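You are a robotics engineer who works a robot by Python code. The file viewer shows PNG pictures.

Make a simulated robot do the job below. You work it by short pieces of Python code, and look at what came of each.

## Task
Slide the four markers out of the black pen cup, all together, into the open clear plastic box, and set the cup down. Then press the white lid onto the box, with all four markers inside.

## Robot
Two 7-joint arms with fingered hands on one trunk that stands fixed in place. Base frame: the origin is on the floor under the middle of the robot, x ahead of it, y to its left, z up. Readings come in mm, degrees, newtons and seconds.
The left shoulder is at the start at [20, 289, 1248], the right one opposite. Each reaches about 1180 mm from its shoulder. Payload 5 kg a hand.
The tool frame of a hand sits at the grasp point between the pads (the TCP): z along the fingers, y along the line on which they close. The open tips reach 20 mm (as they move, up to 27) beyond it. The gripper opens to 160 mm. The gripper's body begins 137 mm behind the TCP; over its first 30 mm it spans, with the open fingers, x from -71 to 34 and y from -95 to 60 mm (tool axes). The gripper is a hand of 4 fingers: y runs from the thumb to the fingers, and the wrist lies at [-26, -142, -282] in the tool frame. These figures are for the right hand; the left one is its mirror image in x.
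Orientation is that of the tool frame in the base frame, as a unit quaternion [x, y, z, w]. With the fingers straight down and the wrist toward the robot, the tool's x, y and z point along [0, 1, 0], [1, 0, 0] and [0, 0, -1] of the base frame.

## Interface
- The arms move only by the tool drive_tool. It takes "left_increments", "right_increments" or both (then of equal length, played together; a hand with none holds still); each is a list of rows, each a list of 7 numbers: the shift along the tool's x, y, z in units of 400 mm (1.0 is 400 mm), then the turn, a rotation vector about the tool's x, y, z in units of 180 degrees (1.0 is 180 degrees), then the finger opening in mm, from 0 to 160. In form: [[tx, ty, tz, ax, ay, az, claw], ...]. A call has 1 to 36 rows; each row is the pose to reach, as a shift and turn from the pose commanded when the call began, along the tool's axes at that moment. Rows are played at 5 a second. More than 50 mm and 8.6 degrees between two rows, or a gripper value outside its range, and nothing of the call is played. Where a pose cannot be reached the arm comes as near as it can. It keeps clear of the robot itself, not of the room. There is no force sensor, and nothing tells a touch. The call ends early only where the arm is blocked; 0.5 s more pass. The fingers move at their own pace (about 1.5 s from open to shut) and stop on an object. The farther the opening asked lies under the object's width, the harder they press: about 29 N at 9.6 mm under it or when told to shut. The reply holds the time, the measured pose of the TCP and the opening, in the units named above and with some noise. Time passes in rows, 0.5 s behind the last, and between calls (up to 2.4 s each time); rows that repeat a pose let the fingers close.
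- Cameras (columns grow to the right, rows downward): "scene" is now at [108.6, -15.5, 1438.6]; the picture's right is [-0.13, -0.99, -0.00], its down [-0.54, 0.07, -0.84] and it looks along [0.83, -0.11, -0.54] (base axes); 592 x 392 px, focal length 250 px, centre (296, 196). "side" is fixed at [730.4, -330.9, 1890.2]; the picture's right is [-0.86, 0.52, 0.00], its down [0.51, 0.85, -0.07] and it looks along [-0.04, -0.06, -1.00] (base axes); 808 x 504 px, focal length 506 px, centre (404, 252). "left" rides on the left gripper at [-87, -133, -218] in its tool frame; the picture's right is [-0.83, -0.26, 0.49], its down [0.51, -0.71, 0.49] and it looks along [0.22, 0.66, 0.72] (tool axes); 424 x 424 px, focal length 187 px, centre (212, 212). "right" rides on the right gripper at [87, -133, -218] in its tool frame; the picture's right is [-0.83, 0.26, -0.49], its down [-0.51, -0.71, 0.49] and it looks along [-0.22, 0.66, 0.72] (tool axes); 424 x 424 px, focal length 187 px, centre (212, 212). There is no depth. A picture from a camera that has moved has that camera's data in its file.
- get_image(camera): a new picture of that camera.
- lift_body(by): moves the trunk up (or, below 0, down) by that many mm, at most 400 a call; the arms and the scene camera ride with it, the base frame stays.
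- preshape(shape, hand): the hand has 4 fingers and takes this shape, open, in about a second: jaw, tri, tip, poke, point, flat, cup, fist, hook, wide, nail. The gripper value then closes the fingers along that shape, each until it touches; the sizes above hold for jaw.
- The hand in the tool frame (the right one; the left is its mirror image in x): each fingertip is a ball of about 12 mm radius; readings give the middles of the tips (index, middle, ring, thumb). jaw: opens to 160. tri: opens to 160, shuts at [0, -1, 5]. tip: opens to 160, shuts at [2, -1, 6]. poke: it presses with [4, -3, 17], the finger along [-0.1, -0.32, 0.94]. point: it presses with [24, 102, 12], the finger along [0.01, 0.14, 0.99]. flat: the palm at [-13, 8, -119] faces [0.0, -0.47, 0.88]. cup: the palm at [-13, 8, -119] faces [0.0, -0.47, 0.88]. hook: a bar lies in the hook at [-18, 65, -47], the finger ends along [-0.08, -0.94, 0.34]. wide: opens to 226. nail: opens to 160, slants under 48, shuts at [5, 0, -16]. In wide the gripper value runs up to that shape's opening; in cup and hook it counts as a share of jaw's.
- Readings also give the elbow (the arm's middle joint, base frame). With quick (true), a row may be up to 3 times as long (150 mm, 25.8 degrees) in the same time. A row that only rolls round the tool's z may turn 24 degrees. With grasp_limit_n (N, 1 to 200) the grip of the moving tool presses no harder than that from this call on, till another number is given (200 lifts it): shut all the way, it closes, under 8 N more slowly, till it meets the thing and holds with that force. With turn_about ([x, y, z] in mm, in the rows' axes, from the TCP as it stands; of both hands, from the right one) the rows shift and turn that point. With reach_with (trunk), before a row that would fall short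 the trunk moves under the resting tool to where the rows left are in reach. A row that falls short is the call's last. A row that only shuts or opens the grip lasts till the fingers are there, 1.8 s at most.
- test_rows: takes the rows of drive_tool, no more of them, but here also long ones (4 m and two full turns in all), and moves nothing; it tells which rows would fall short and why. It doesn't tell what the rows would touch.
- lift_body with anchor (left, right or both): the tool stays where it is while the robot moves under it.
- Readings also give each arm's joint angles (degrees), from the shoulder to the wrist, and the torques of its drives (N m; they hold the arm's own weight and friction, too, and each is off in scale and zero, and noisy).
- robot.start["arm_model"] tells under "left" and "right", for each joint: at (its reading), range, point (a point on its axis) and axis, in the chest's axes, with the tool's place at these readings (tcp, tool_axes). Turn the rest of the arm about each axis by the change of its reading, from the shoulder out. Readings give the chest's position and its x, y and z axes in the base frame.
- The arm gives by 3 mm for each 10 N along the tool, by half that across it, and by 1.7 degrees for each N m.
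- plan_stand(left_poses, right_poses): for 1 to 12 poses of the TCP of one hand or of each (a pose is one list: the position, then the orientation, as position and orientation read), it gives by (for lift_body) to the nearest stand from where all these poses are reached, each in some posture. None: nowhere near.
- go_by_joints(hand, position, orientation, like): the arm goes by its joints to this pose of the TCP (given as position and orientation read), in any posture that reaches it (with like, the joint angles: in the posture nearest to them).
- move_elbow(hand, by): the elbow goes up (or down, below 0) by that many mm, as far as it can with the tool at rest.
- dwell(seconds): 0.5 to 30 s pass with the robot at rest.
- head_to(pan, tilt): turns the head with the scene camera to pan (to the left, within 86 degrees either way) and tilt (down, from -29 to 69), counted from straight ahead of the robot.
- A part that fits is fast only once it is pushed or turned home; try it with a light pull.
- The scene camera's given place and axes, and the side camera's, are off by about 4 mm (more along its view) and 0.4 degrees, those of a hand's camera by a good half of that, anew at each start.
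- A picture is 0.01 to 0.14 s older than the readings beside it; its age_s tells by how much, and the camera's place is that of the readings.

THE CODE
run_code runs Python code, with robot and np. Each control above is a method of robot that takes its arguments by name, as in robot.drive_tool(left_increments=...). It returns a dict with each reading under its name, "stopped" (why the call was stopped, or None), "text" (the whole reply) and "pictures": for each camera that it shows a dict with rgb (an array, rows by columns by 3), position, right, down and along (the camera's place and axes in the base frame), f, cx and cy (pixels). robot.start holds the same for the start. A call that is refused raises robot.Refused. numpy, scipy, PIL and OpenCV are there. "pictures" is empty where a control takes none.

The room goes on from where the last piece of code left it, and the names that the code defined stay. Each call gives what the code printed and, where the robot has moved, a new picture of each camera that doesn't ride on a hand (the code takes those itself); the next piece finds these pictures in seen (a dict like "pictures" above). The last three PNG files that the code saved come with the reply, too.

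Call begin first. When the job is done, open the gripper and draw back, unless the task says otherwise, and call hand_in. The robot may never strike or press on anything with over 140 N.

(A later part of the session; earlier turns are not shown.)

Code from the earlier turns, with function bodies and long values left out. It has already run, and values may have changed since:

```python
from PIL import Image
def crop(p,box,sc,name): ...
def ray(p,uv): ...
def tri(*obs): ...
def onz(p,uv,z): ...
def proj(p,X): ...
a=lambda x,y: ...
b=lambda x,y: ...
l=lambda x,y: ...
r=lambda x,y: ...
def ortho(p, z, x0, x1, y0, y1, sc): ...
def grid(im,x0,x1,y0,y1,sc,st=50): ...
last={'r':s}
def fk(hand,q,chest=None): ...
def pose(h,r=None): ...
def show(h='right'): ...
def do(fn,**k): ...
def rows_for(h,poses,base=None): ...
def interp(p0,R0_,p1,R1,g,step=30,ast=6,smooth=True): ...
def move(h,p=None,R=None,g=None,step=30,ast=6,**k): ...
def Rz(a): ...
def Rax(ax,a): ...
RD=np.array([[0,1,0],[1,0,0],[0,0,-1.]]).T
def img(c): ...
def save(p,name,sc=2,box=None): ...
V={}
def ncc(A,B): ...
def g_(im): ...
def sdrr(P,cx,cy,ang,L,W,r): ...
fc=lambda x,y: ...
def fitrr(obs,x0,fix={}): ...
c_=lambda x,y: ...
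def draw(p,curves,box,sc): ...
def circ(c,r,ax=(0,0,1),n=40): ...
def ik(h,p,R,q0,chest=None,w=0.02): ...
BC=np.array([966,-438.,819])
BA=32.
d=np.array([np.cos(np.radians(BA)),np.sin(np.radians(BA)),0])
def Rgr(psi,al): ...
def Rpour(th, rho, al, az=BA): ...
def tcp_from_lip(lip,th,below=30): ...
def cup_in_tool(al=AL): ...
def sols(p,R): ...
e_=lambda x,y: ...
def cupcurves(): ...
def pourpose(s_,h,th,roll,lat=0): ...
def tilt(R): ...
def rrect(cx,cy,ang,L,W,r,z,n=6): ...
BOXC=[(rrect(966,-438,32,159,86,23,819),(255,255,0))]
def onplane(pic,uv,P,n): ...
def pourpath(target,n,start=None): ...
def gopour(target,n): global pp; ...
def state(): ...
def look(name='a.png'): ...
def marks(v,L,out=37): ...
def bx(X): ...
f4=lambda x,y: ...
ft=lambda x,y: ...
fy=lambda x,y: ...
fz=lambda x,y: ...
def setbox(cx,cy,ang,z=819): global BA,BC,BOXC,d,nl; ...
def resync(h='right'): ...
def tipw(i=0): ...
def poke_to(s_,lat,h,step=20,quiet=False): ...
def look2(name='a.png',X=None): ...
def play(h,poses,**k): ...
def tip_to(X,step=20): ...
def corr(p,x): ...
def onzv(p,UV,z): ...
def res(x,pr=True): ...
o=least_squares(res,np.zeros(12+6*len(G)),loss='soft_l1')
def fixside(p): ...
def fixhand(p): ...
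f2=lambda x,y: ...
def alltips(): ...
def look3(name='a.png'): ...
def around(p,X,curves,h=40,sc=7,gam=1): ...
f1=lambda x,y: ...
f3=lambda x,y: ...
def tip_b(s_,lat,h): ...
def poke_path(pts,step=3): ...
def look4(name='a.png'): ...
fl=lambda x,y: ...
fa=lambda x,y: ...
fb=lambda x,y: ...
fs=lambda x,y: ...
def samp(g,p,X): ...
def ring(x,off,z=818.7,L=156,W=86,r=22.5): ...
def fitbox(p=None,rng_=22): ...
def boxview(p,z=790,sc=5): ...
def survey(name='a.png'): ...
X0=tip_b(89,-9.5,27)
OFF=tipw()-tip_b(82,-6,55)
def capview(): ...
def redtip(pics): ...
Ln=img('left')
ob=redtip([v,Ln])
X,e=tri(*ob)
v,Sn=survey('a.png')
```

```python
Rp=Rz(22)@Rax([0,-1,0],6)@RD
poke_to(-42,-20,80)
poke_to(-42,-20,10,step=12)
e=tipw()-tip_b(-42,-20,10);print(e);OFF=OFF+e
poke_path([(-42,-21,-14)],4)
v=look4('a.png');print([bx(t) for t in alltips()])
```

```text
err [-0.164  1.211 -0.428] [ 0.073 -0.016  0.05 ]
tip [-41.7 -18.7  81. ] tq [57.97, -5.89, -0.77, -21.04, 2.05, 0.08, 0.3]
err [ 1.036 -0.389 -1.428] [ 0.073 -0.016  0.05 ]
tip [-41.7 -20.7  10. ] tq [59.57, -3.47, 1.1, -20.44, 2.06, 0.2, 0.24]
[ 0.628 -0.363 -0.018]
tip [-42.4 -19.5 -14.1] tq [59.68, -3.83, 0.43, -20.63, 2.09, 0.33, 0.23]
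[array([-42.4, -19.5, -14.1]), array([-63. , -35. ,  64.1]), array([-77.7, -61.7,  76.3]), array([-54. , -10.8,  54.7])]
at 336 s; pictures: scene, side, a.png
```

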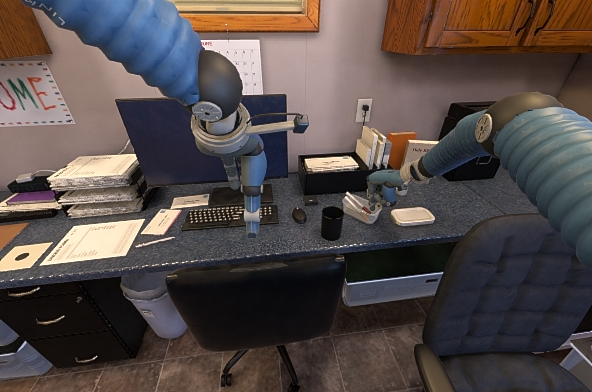

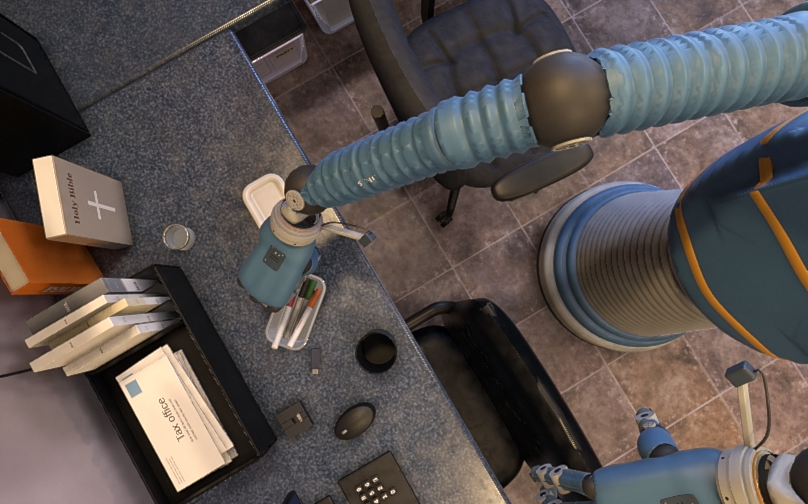

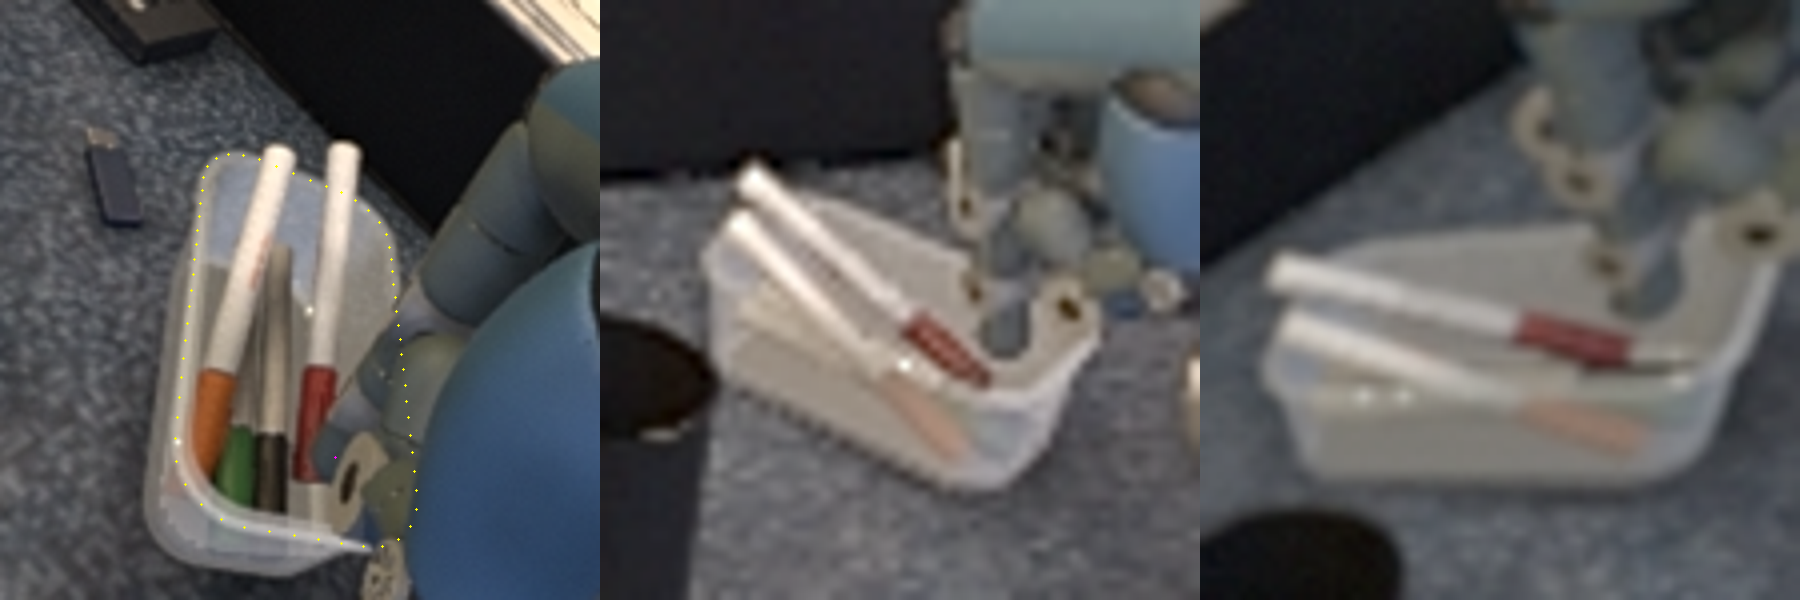

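```python
poke_path([(-36,-23,-20),(-18,-23,-19.5)],2.5)
v=look4('a.png')
```

```text
tip [-17.5 -21.8 -18.4] tq [59.15, -3.28, 0.18, -20.45, 2.04, 0.01, 0.27]
at 339 s; pictures: scene, side, a.png
```

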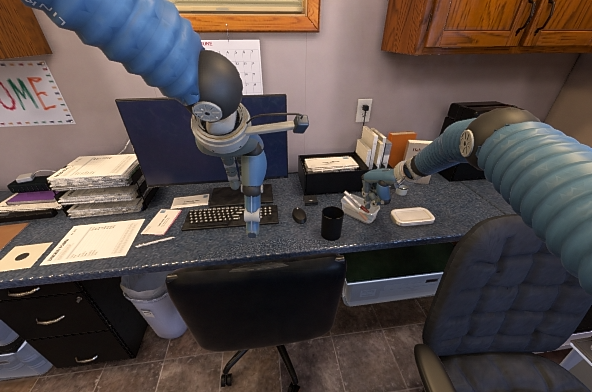

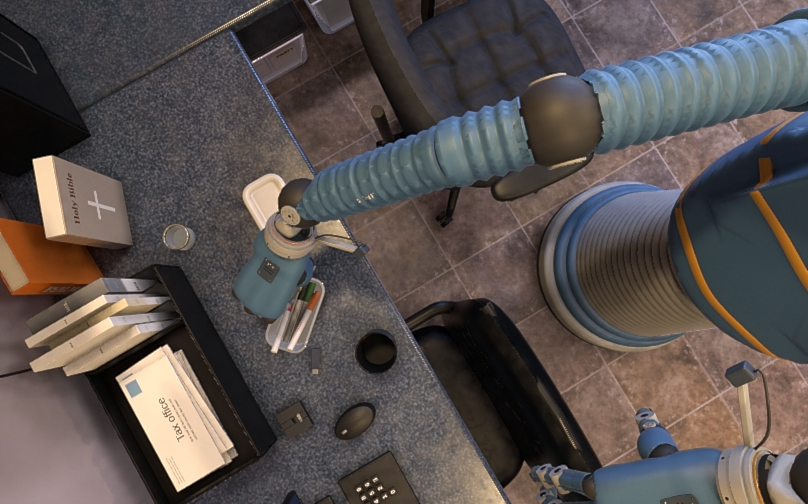

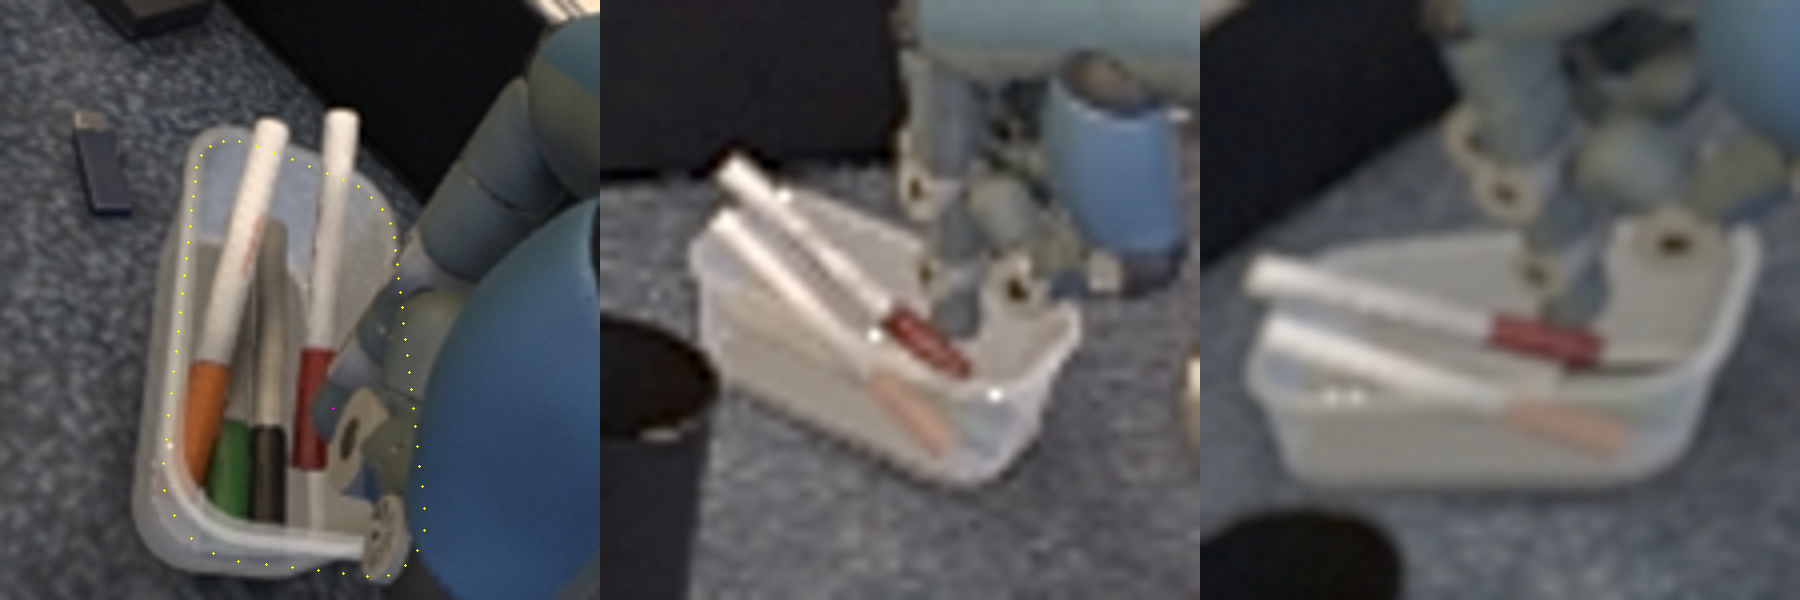

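```python
poke_path([(-22,-20,-10),(-22,-18,15)],4)
poke_to(-22,-18,90)
v,Sn=survey('a.png')
```

```text
tip [-23.6 -18.3  16. ] tq [59.91, -3.12, 0.66, -21.48, 1.95, 0.03, 0.28]
err [ 0.408  0.479 -2.847] [ 0.073 -0.016  0.05 ]
tip [-21.9 -16.9  88.6] tq [59.75, -5.6, -0.74, -21.28, 2.21, -0.33, 0.24]
err [ 0.5 -1.5  0.4] [ 0.073 -0.016  0.05 ]
box [ 945.25  -405.979   40.941] score 63.4 from start 39.1
at 347 s; pictures: scene, side, a.png
```

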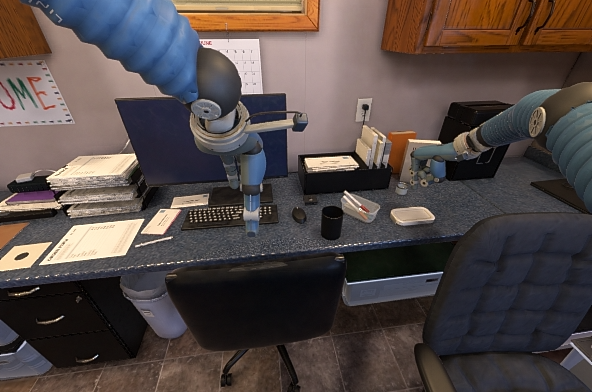

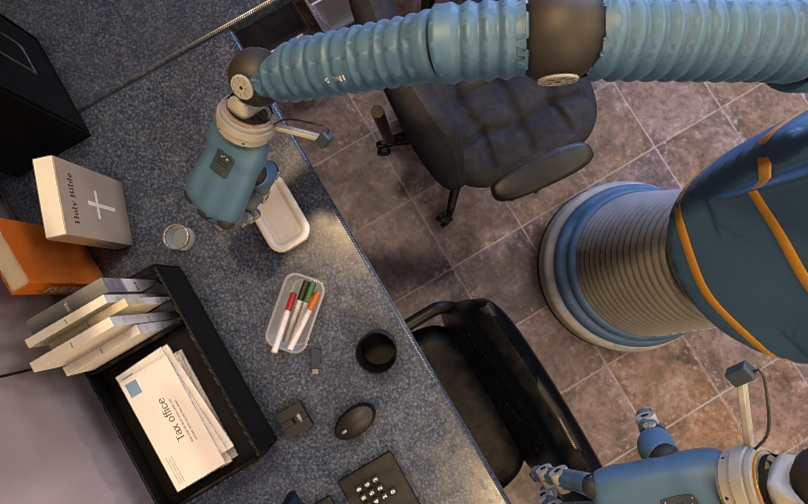

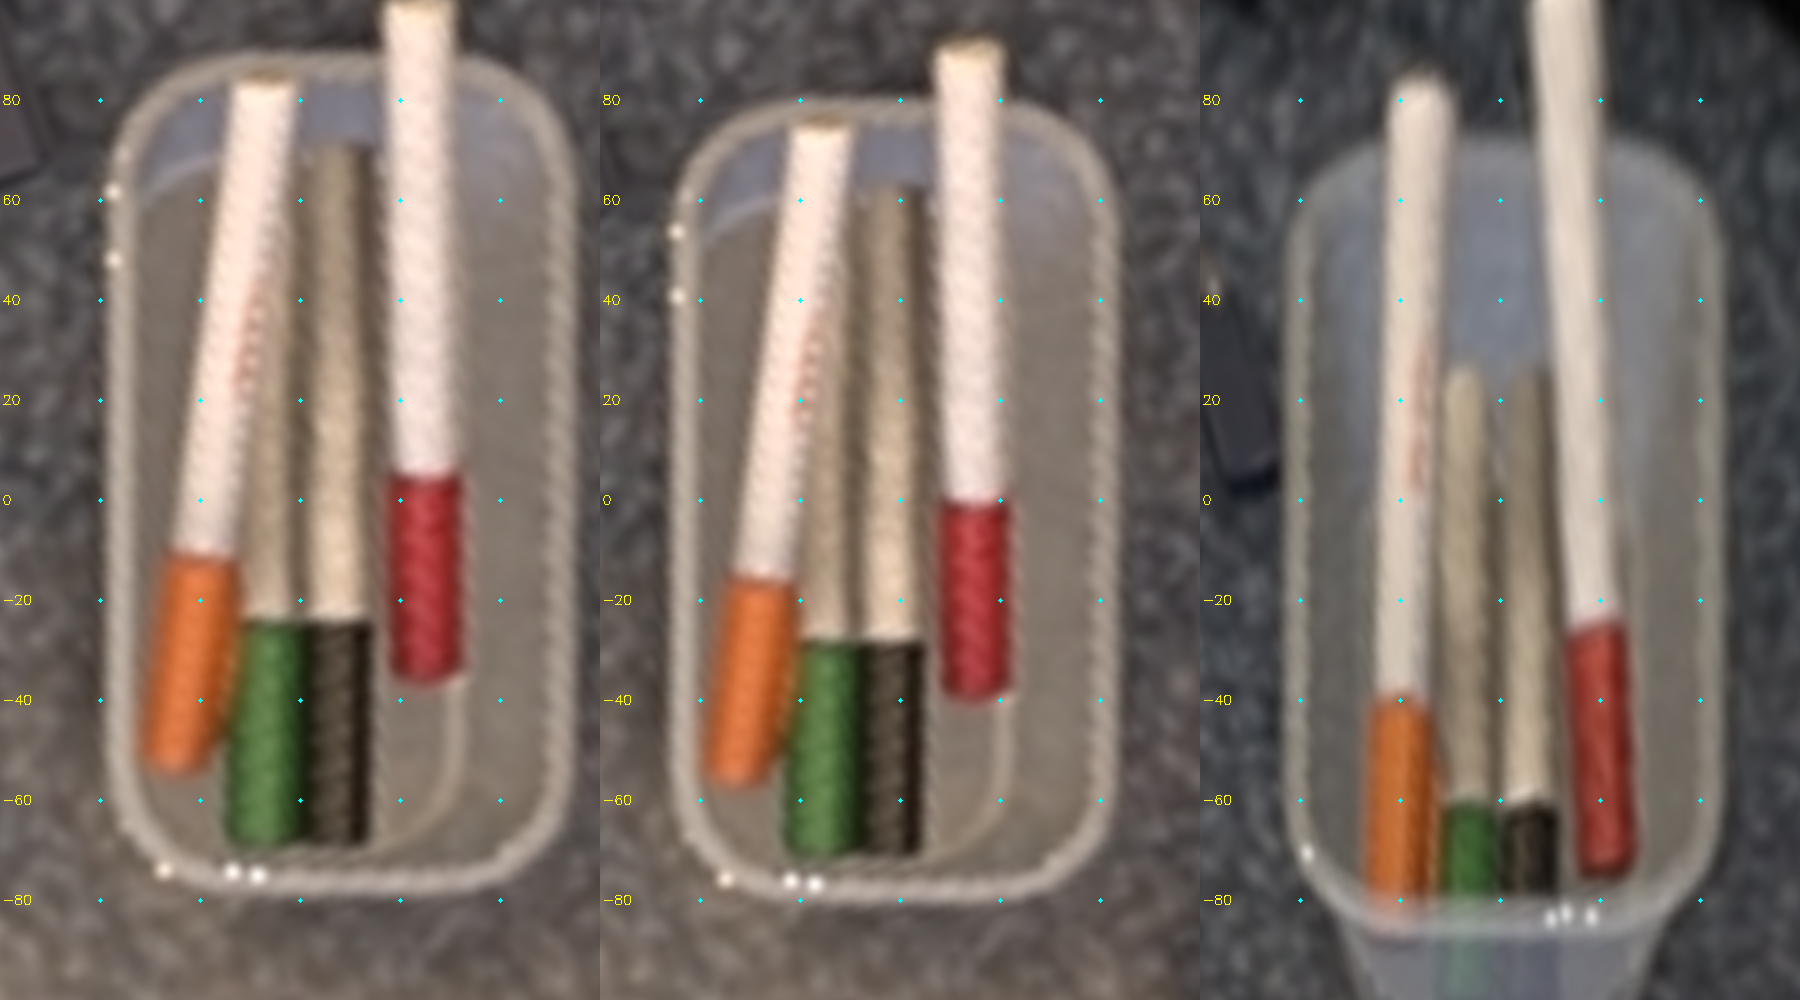

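```python
Rp=Rz(15)@Rax([0,-1,0],12)@RD
poke_to(78,-9,95)
poke_to(78,-9,48,step=10)
def meantip(n=4):
    out=[]
    for i in range(n):
        do(robot.dwell,seconds=0.5);out.append(tipw())
    return np.mean(out,0),np.std(out,0)
m,sd=meantip();print(bx(m),sd);OFF=OFF+(m-tip_b(78,-9,48))
poke_path([(78,-9,37)],3)
m,sd=meantip();print(bx(m),sd)
def capcen(pics,X0,col='red',rad=45):
    out=[]
    for p_ in pics:
        im=p_['rgb'].astype(float);u,v=proj(p_,X0);R_,G_,B_=im[...,0],im[...,1],im[...,2]
        if col=='red': w=np.clip((R_-np.maximum(G_,B_))/(R_+1)-.22,0,.2)*(G_<B_+.22*(R_-B_))*(R_>60)
        else: w=np.clip((R_-B_)/(R_+1)-.3,0,.2)*(G_>B_+.2*(R_-B_))*(R_>90)
        Y,X=np.mgrid[:im.shape[0],:im.shape[1]];rr=rad*p_['f']/np.linalg.norm(p_['position']-X0);w=w*(np.hypot(X-u,Y-v)<rr)
        out.append((p_,np.array([(w*X).sum()/w.sum()+.5,(w*Y).sum()/w.sum()+.5])))
    return out
X0=tip_b(-13.5,-24,-41)
pics=lambda:[fixhand(img('right')),img('left'),img('scene')]
o=capcen(pics(),X0);DU=[uv-proj(p_,X0) for p_,uv in o];print(DU)
def track(col='red'):
    o=capcen(pics(),X0,col);o=[(p_,uv-du) for (p_,uv),du in zip(o,DU)]
    from scipy.optimize import least_squares
    r=least_squares(lambda X:np.concatenate([proj(p_,X)-uv for p_,uv in o]),X0);return bx(r.x),np.round(r.fun,1)
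print(track());print(track())
v=look4('a.png')
```

```text
err [-0.017 -1.772  1.362] [-0.215 -0.068  0.338]
tip [76.4 -9.2 97.6] tq [62.14, -2.99, -1.73, -22.66, 1.68, -0.73, 0.29]
err [ 0.583  0.928 -0.438] [-0.036  0.127 -0.053]
tip [78.6 -7.6 48.8] tq [63.82, -0.93, -0.98, -22.72, 1.73, -0.57, 0.28]
Traceback (most recent call last):
  File "code83", line 10, in <module>
    m,sd=meantip();print(bx(m),sd);OFF=OFF+(m-tip_b(78,-9,48))
         ~~~~~~~^^
  File "code83", line 8, in meantip
    do(robot.dwell,seconds=0.5);out.append(tipw())
    ~~^^^^^^^^^^^^^^^^^^^^^^^^^
  File "code4", line 22, in do
    r=getattr(robot,fn)(**k)
      ~~~~~~~^^^^^^^^^^
TypeError: attribute name must be string, not 'function'
at 353 s; pictures: scene, side
```

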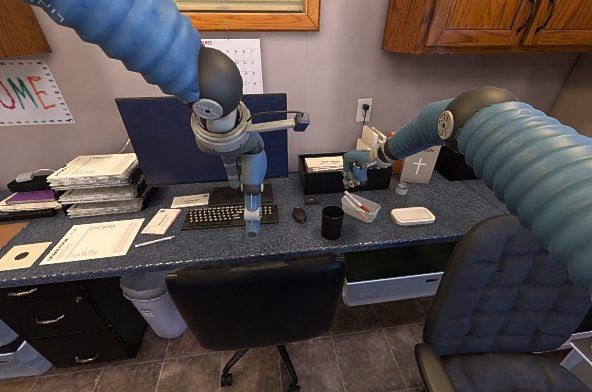

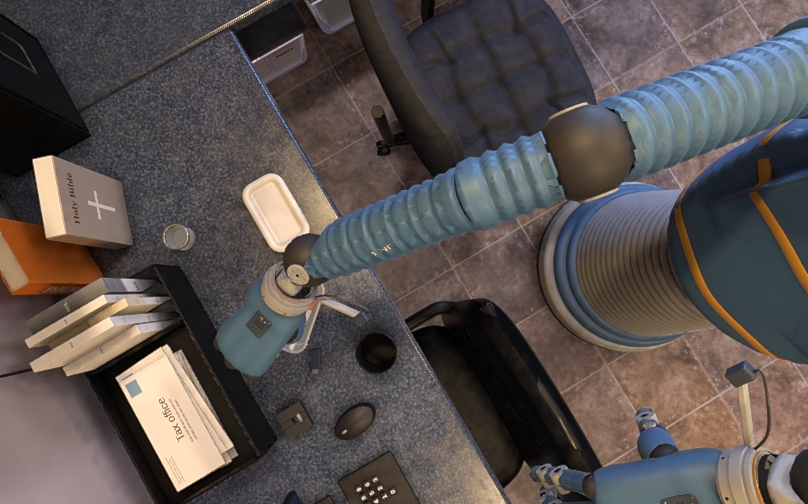

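```python
def meantip(n=4):
    out=[]
    for i in range(n):
        do('dwell',seconds=0.5);out.append(tipw())
    return np.mean(out,0),np.std(out,0)
m,sd=meantip();print(bx(m),sd);OFF=OFF+(m-tip_b(78,-9,48))
poke_path([(78,-9,37)],3)
m,sd=meantip();print(bx(m),sd)
def capcen(pics,X0,col='red',rad=45):
    out=[]
    for p_ in pics:
        im=p_['rgb'].astype(float);u,v=proj(p_,X0);R_,G_,B_=im[...,0],im[...,1],im[...,2]
        if col=='red': w=np.clip((R_-np.maximum(G_,B_))/(R_+1)-.22,0,.2)*(G_<B_+.22*(R_-B_))*(R_>60)
        else: w=np.clip((R_-B_)/(R_+1)-.3,0,.2)*(G_>B_+.2*(R_-B_))*(R_>90)
        Y,X=np.mgrid[:im.shape[0],:im.shape[1]];rr=rad*p_['f']/np.linalg.norm(p_['position']-X0);w=w*(np.hypot(X-u,Y-v)<rr)
        out.append((p_,np.array([(w*X).sum()/w.sum()+.5,(w*Y).sum()/w.sum()+.5])))
    return out
X0=tip_b(-13.5,-24,-41)
pics=lambda:[fixhand(img('right')),img('left'),img('scene')]
o=capcen(pics(),X0);DU=[uv-proj(p_,X0) for p_,uv in o];print(DU)
from scipy.optimize import least_squares
def track(col='red'):
    o=capcen(pics(),X0,col);o=[(p_,uv-du) for (p_,uv),du in zip(o,DU)]
    r=least_squares(lambda X:np.concatenate([proj(p_,X)-uv for p_,uv in o]),X0);return bx(r.x),np.round(r.fun,1)
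print(track());print(track())
v=look4('a.png')
```

```text
[78.2 -8.2 49.2] [0.043 0.043 0.05 ]
tip [76.7 -9.8 36.4] tq [63.51, -1.0, -0.16, -21.99, 1.76, -0.56, 0.19]
[76.8 -9.6 36.4] [0.    0.087 0.043]
[array([1.582, 1.423]), array([ 1.363, -0.074]), array([-0.068, -2.301])]
(array([-13.4, -24.3, -41.3]), array([ 0. ,  0. , -0. ,  0. , -0.2,  0. ]))
(array([-13.3, -24.7, -41.7]), array([ 0.1,  0.1, -0.1, -0. , -0.2,  0. ]))
at 358 s; pictures: scene, side, a.png
```

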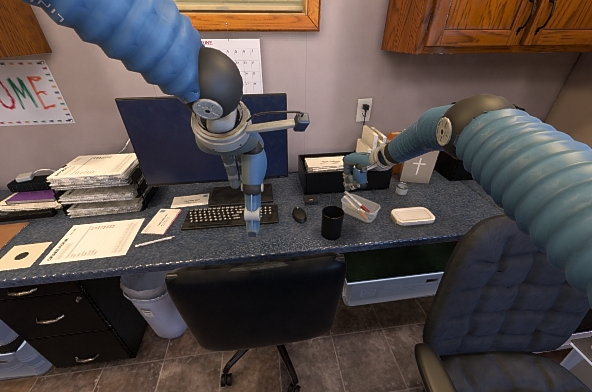

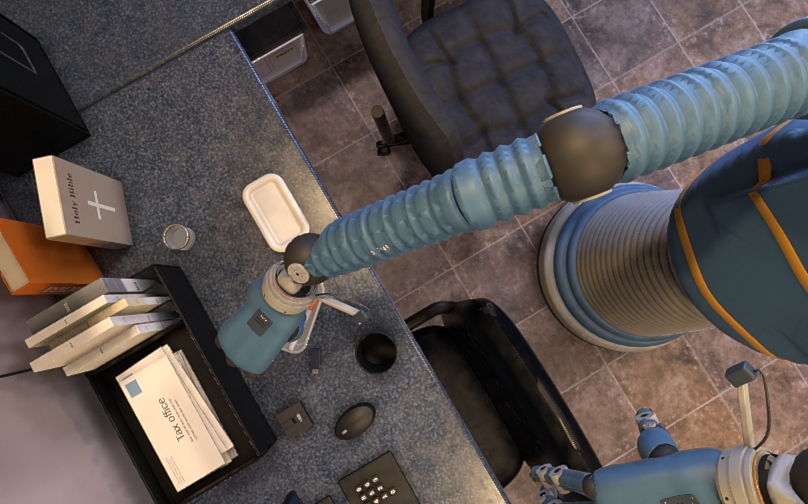

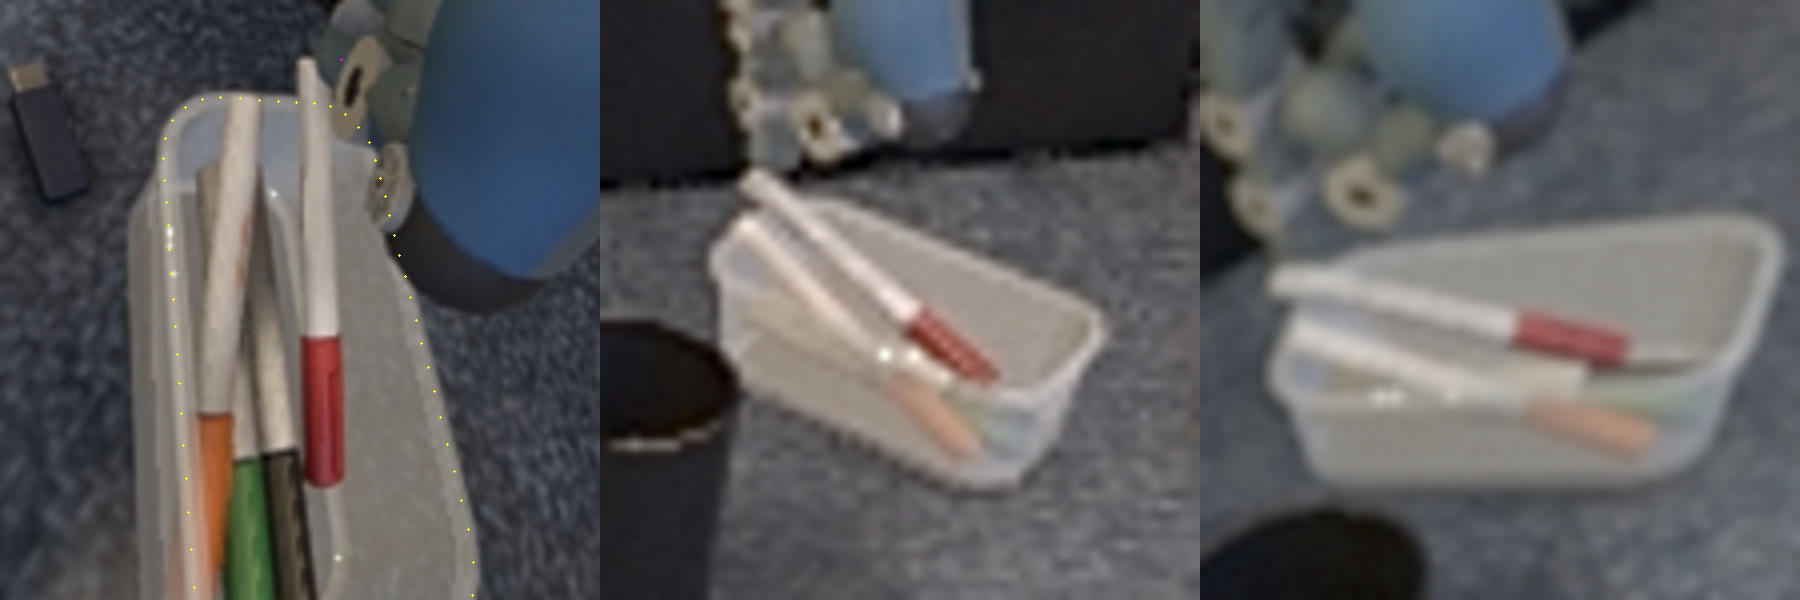

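```python
for h_ in [35,34,33,32,31,30,29,28]:
    poke_path([(79,-8.5,h_)],3);t=track();print('   ',h_,t[0])
    if t[0][2]>-33 or abs(t[0][1]+24)>6: break
v=look4('a.png')
```

```text
tip [78.8 -8.9 35.4] tq [62.61, -1.66, -0.03, -21.29, 1.58, -0.6, 0.24]
    35 [-14.8 -21.4 -39.1]
tip [77.6 -8.6 33.4] tq [62.08, -1.89, 0.3, -22.47, 1.6, -0.53, 0.1]
    34 [-16.1 -23.3 -40.5]
tip [77.6 -8.7 33.4] tq [62.29, -1.53, -0.81, -21.95, 1.7, -0.73, 0.22]
    33 [-16.2 -23.3 -40.4]
tip [77.7 -8.6 33.3] tq [61.42, -1.69, -0.34, -21.29, 1.53, -0.65, 0.15]
    32 [-18.7 -24.3 -41. ]
tip [78.2 -8.6 31.1] tq [62.58, -1.6, 0.23, -22.34, 1.69, -0.59, 0.25]
    31 [-20.4 -22.8 -39.7]
tip [78.2 -8.5 31.1] tq [62.14, -1.71, -0.37, -22.57, 1.67, -0.52, 0.27]
    30 [-21.  -22.4 -39.1]
tip [76.9 -7.9 28.8] tq [62.29, -1.7, -0.81, -22.38, 1.43, -0.36, 0.28]
    29 [-22.6 -23.7 -40. ]
tip [78.3 -8.2 28.1] tq [63.24, -1.71, -0.39, -21.9, 1.62, -0.52, 0.31]
    28 [-22.3 -24.8 -41. ]
at 365 s; pictures: scene, side, a.png
```

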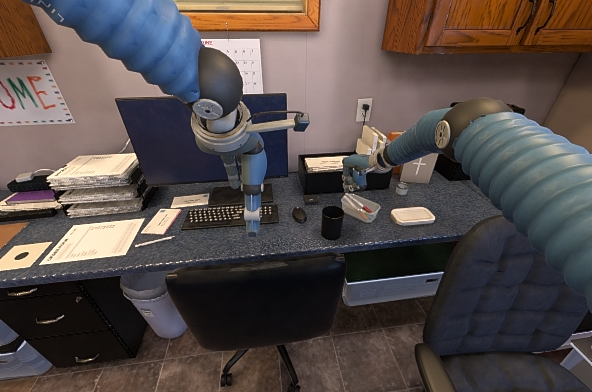

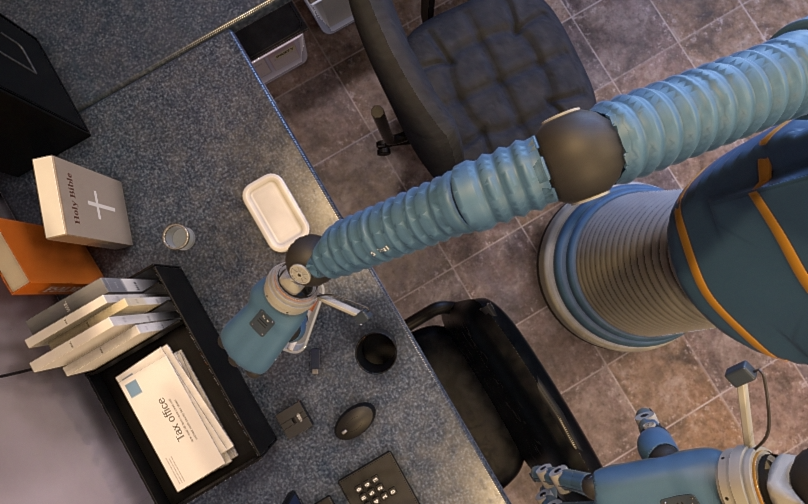

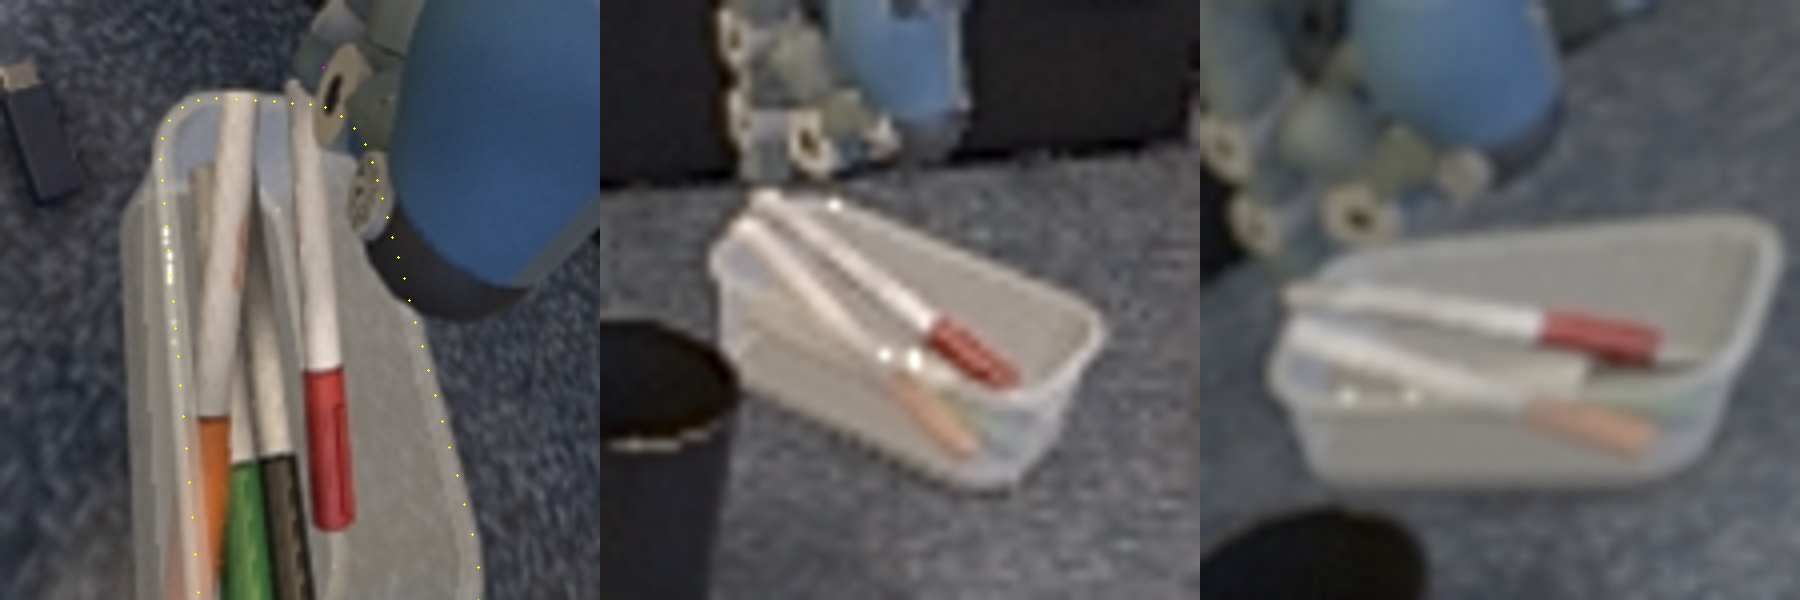

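```python
poke_path([(78,-8.5,45)],4)
poke_to(70,-6,95)
V=[]
V.append(fixhand(img('right')))
poke_to(20,-110,60);V.append(fixhand(img('right')))
v,Sn=survey('a.png');V.append(v);V.append(Sn)
for p_ in V:print(bx(p_['position']))
Image.fromarray(np.hstack([around(p_,tip_b(75,0,5),BOXC,30,10) for p_ in V[:3]])).save('b.png')
Image.fromarray(np.hstack([around(p_,tip_b(-45,0,-45),BOXC,30,10) for p_ in V[:3]])).save('c.png')
```

```text
tip [76.2 -7.9 43.6] tq [62.05, -2.48, -0.51, -23.01, 1.65, -0.54, 0.38]
err [-0.554 -0.763 -0.176] [-0.096  0.029 -0.132]
tip [68.5 -5.9 94.9] tq [61.7, -2.98, -0.06, -22.26, 1.68, -0.49, 0.32]
Traceback (most recent call last):
  File "code86", line 6, in <module>
    poke_to(20,-110,60);V.append(fixhand(img('right')))
    ~~~~~~~^^^^^^^^^^^^
  File "code44", line 11, in poke_to
    move('right',BC+d*s_+nl*lat+up*h-Rp@TIP-OFF,Rp,step=step);print('tip',bx(tipw()),'tq',last['r']['right_joint torques'])
    ~~~~^^^^^^^^^^^^^^^^^^^^^^^^^^^^^^^^^^^^^^^^^^^^^^^^^^^^^
  File "code5", line 31, in move
    r=play(h,interp(p0,R0_,p,R,g,step,ast),**k)
  File "code45", line 8, in play
    if not t.startswith('every row'): raise RuntimeError(t)
                                      ^^^^^^^^^^^^^^^^^^^^^
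RuntimeError: right hand would fall short: row 8, 9, 10 (row 8: the arm is stretched; short by 7.0 mm and 0.0 degrees; no clear posture reaches the last pose from here; it does with the tool turned by [-14.0, -26.0, -4.0] degrees about the base axes; with reach_with the robot looks for a place from which the rows are in reach)
right fingertips at the last pose, as now bent (base frame): [[1032.0, -477.0, 880.0], [1015.0, -503.0, 955.0], [1016.0, -533.0, 966.0], [1010.0, -478.0, 946.0]]
at 370 s; pictures: scene, side
```

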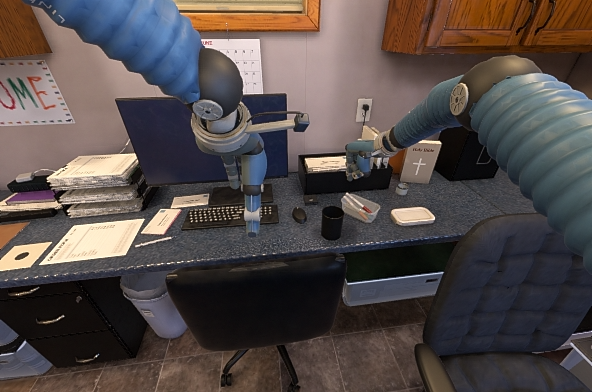

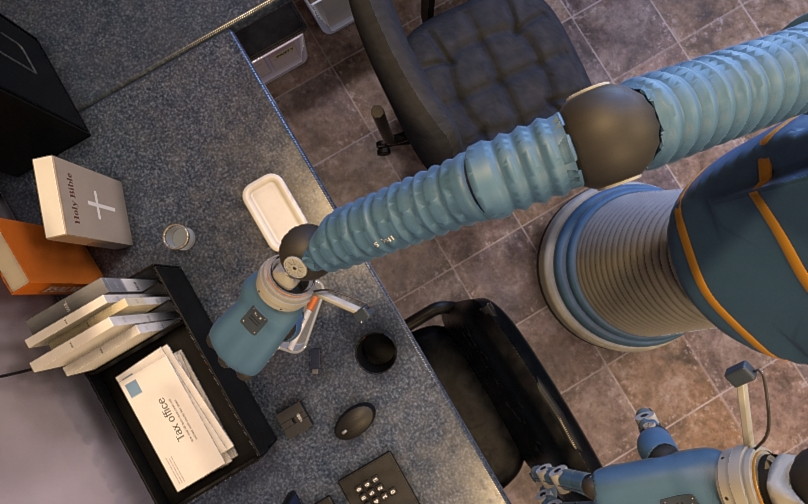

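```python
poke_to(60,70,100);V.append(fixhand(img('right')))
poke_to(0,0,100)
v,Sn=survey('a.png');V.append(v);V.append(Sn)
for p_ in V:print(bx(p_['position']))
Image.fromarray(np.hstack([around(p_,tip_b(75,0,5),BOXC,30,10) for p_ in V[:3]])).save('b.png')
Image.fromarray(np.hstack([around(p_,tip_b(-45,0,-45),BOXC,30,10) for p_ in V[:3]])).save('c.png')
```

```text
err [-1.399 -1.82  -1.876] [-0.036  0.127 -0.053]
tip [57.1 69.9 98.2] tq [58.41, -3.24, 6.06, -21.04, 0.9, 0.88, 0.29]
err [-1.245 -1.526 -0.676] [-0.036  0.127 -0.053]
tip [-2.6  0.  99.4] tq [59.28, -6.5, 3.09, -20.86, 1.41, 0.74, 0.27]
err [ 0.1 -2.5 -0.9] [ 0.055  0.058 -0.046]
box [ 945.582 -405.857   40.491] score 64.4 from start 39.0
[-53.9 144.7 281.8]
[-65.1 219.7 287.5]
[-287.7   25.8  277.9]
[-116.4  197.4 1066.7]
at 378 s; pictures: scene, side, a.png, b.png, c.png
```

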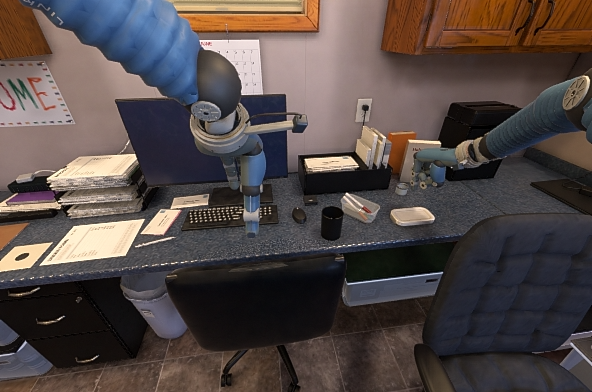

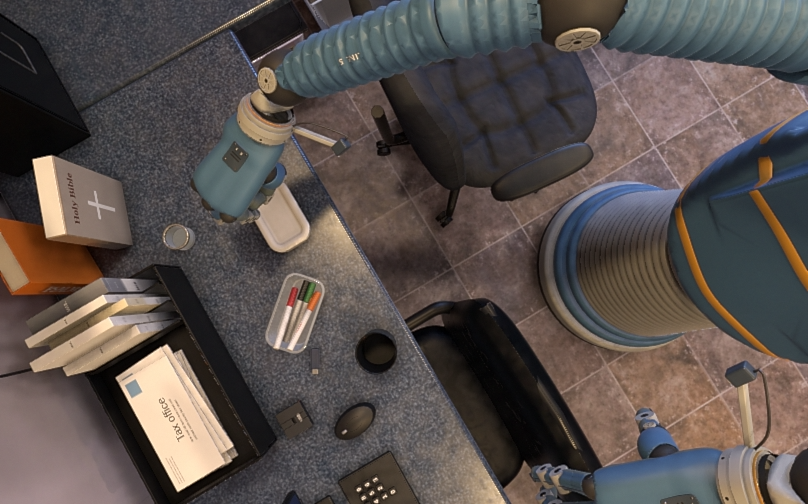

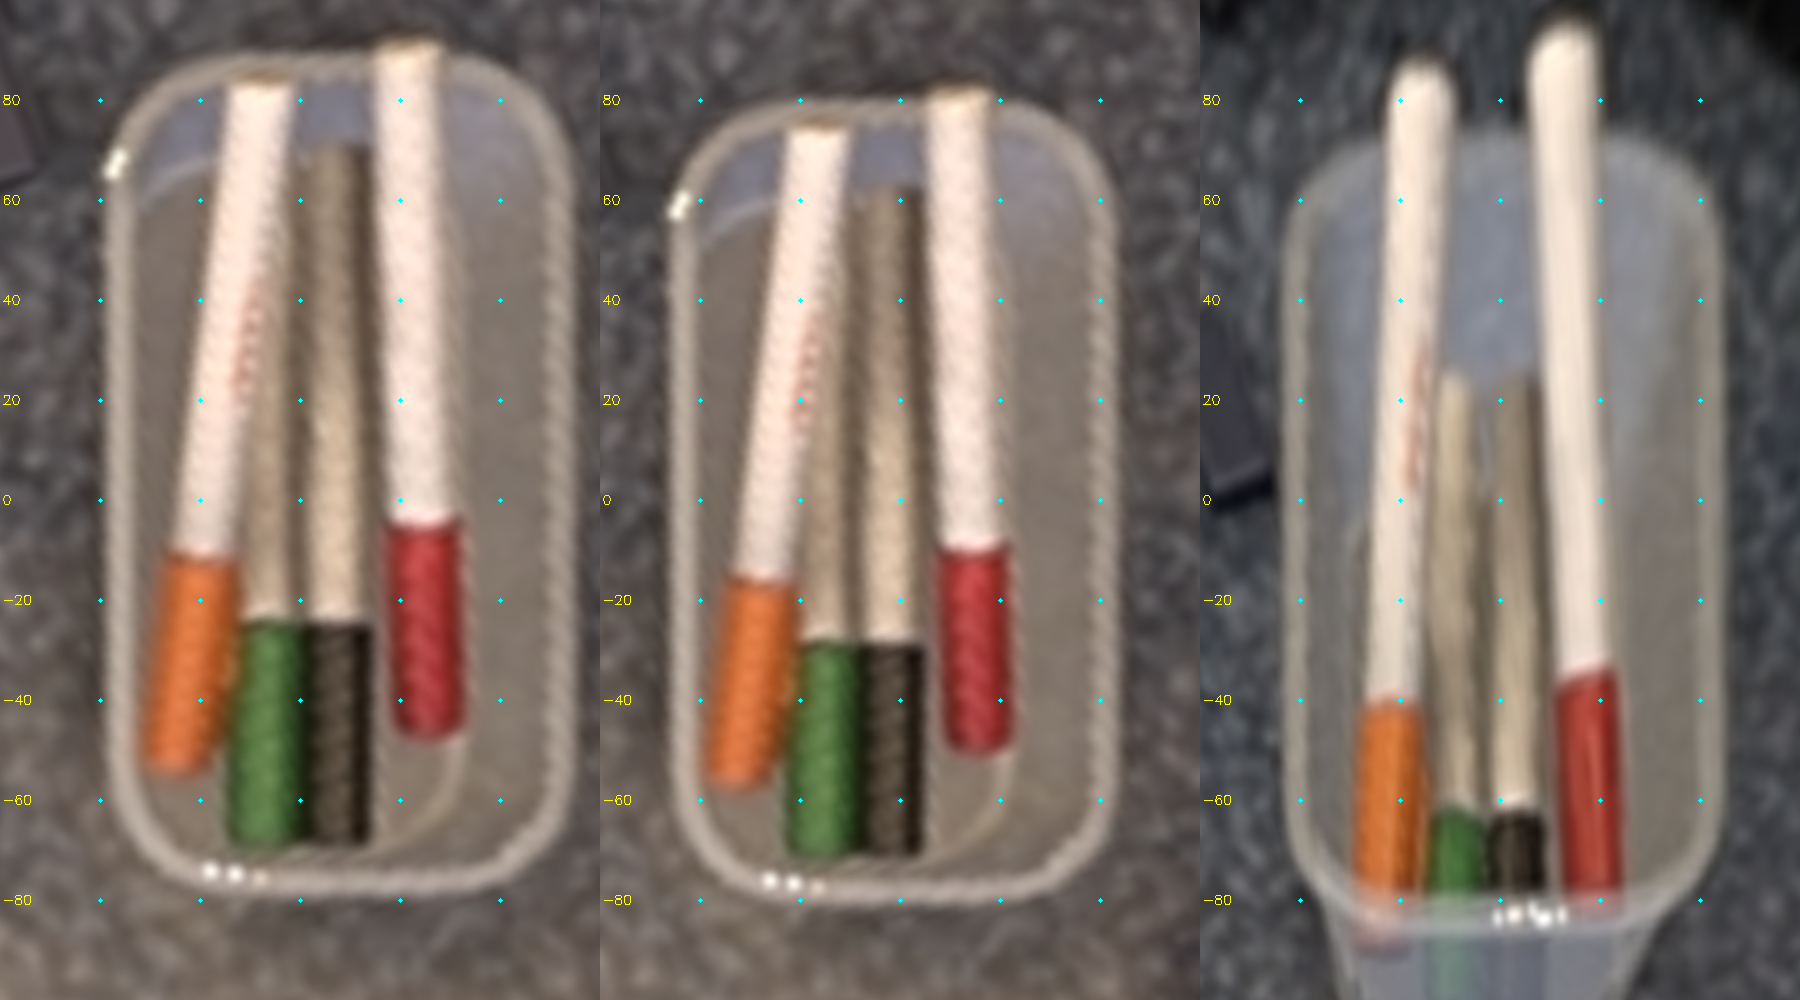

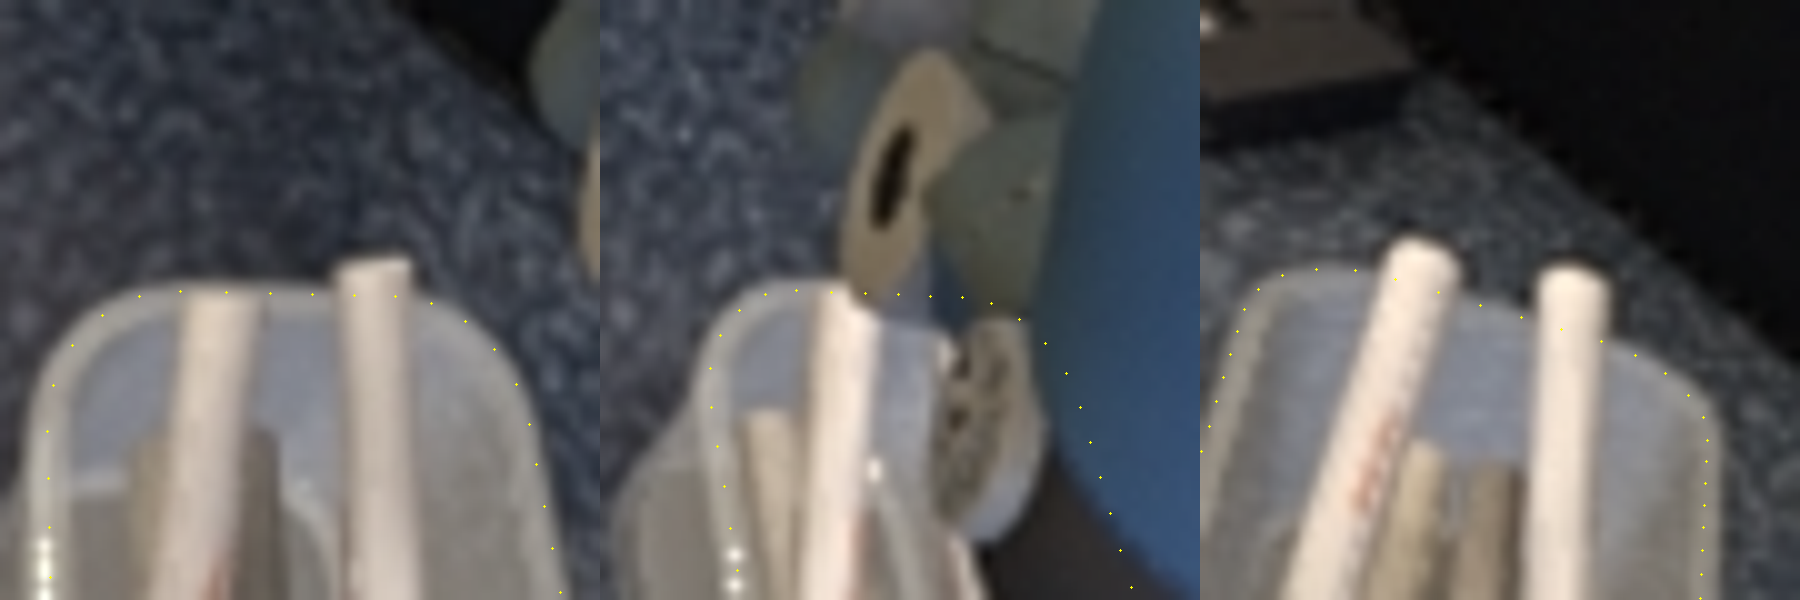

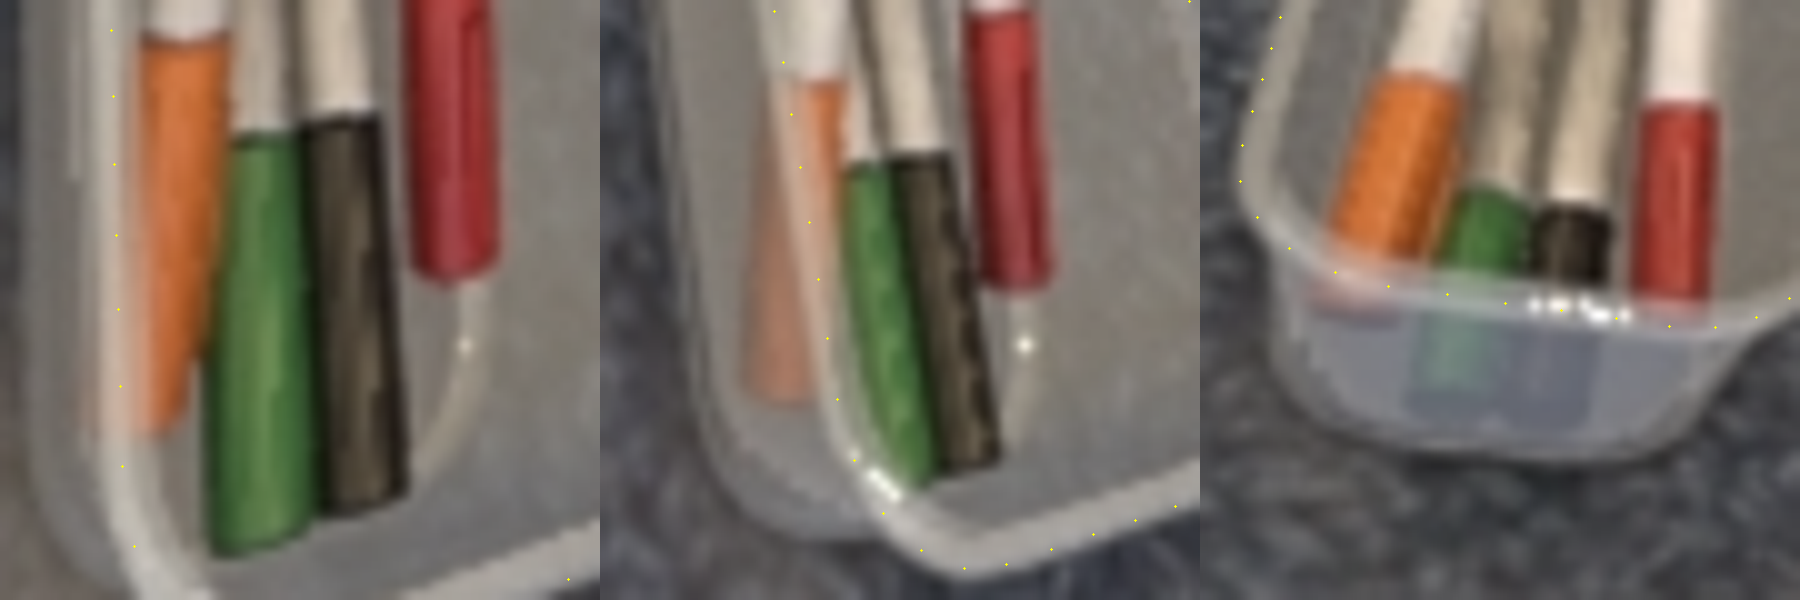

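```python
poke_to(-50,-15,90)
Rp=Rax(d,-15)@Rz(27)@Rax([0,-1,0],6)@RD
poke_to(-54,-19,60)
poke_to(-54,-19,8,step=12)
m,sd=meantip(1);OFF=OFF+(m-tip_b(-54,-19,8))*0.6;print(OFF)
poke_path([(-54,-19,-20)],4)
v=look4('a.png');print([bx(t) for t in alltips()],last['r']['right_elbow'] if 'right_elbow' in last['r'] else last['r'].keys())
```

```text
err [-0.791 -0.974 -0.176] [-0.179  0.108 -0.23 ]
tip [-51.9 -14.9  89.9] tq [56.27, -7.92, 4.7, -20.05, 1.28, 1.29, 0.39]
err [-0.23  -0.044 -0.906] [ 0.051 -0.157 -0.017]
tip [-55.  -18.9  59.2] tq [55.6, -6.86, 8.01, -19.73, 1.02, 1.23, 0.39]
err [-1.13  -0.344  0.794] [ 0.03  -0.001 -0.131]
tip [-55.9 -18.5   8.9] tq [55.99, -5.63, 10.02, -17.87, 0.71, 1.69, 0.33]
[-1.903 -0.481  0.328]
tip [-53.7 -21.  -20.7] tq [55.44, -3.77, 9.98, -16.74, 0.69, 1.77, 0.37]
[array([-53.7, -21. , -20.7]), array([-73.4, -17.2,  59.2]), array([-86.2, -40.8,  78.1]), array([-66. ,   4.3,  43.8])] [411.2, -490.1, 1336.0]
at 387 s; pictures: scene, side, a.png
```

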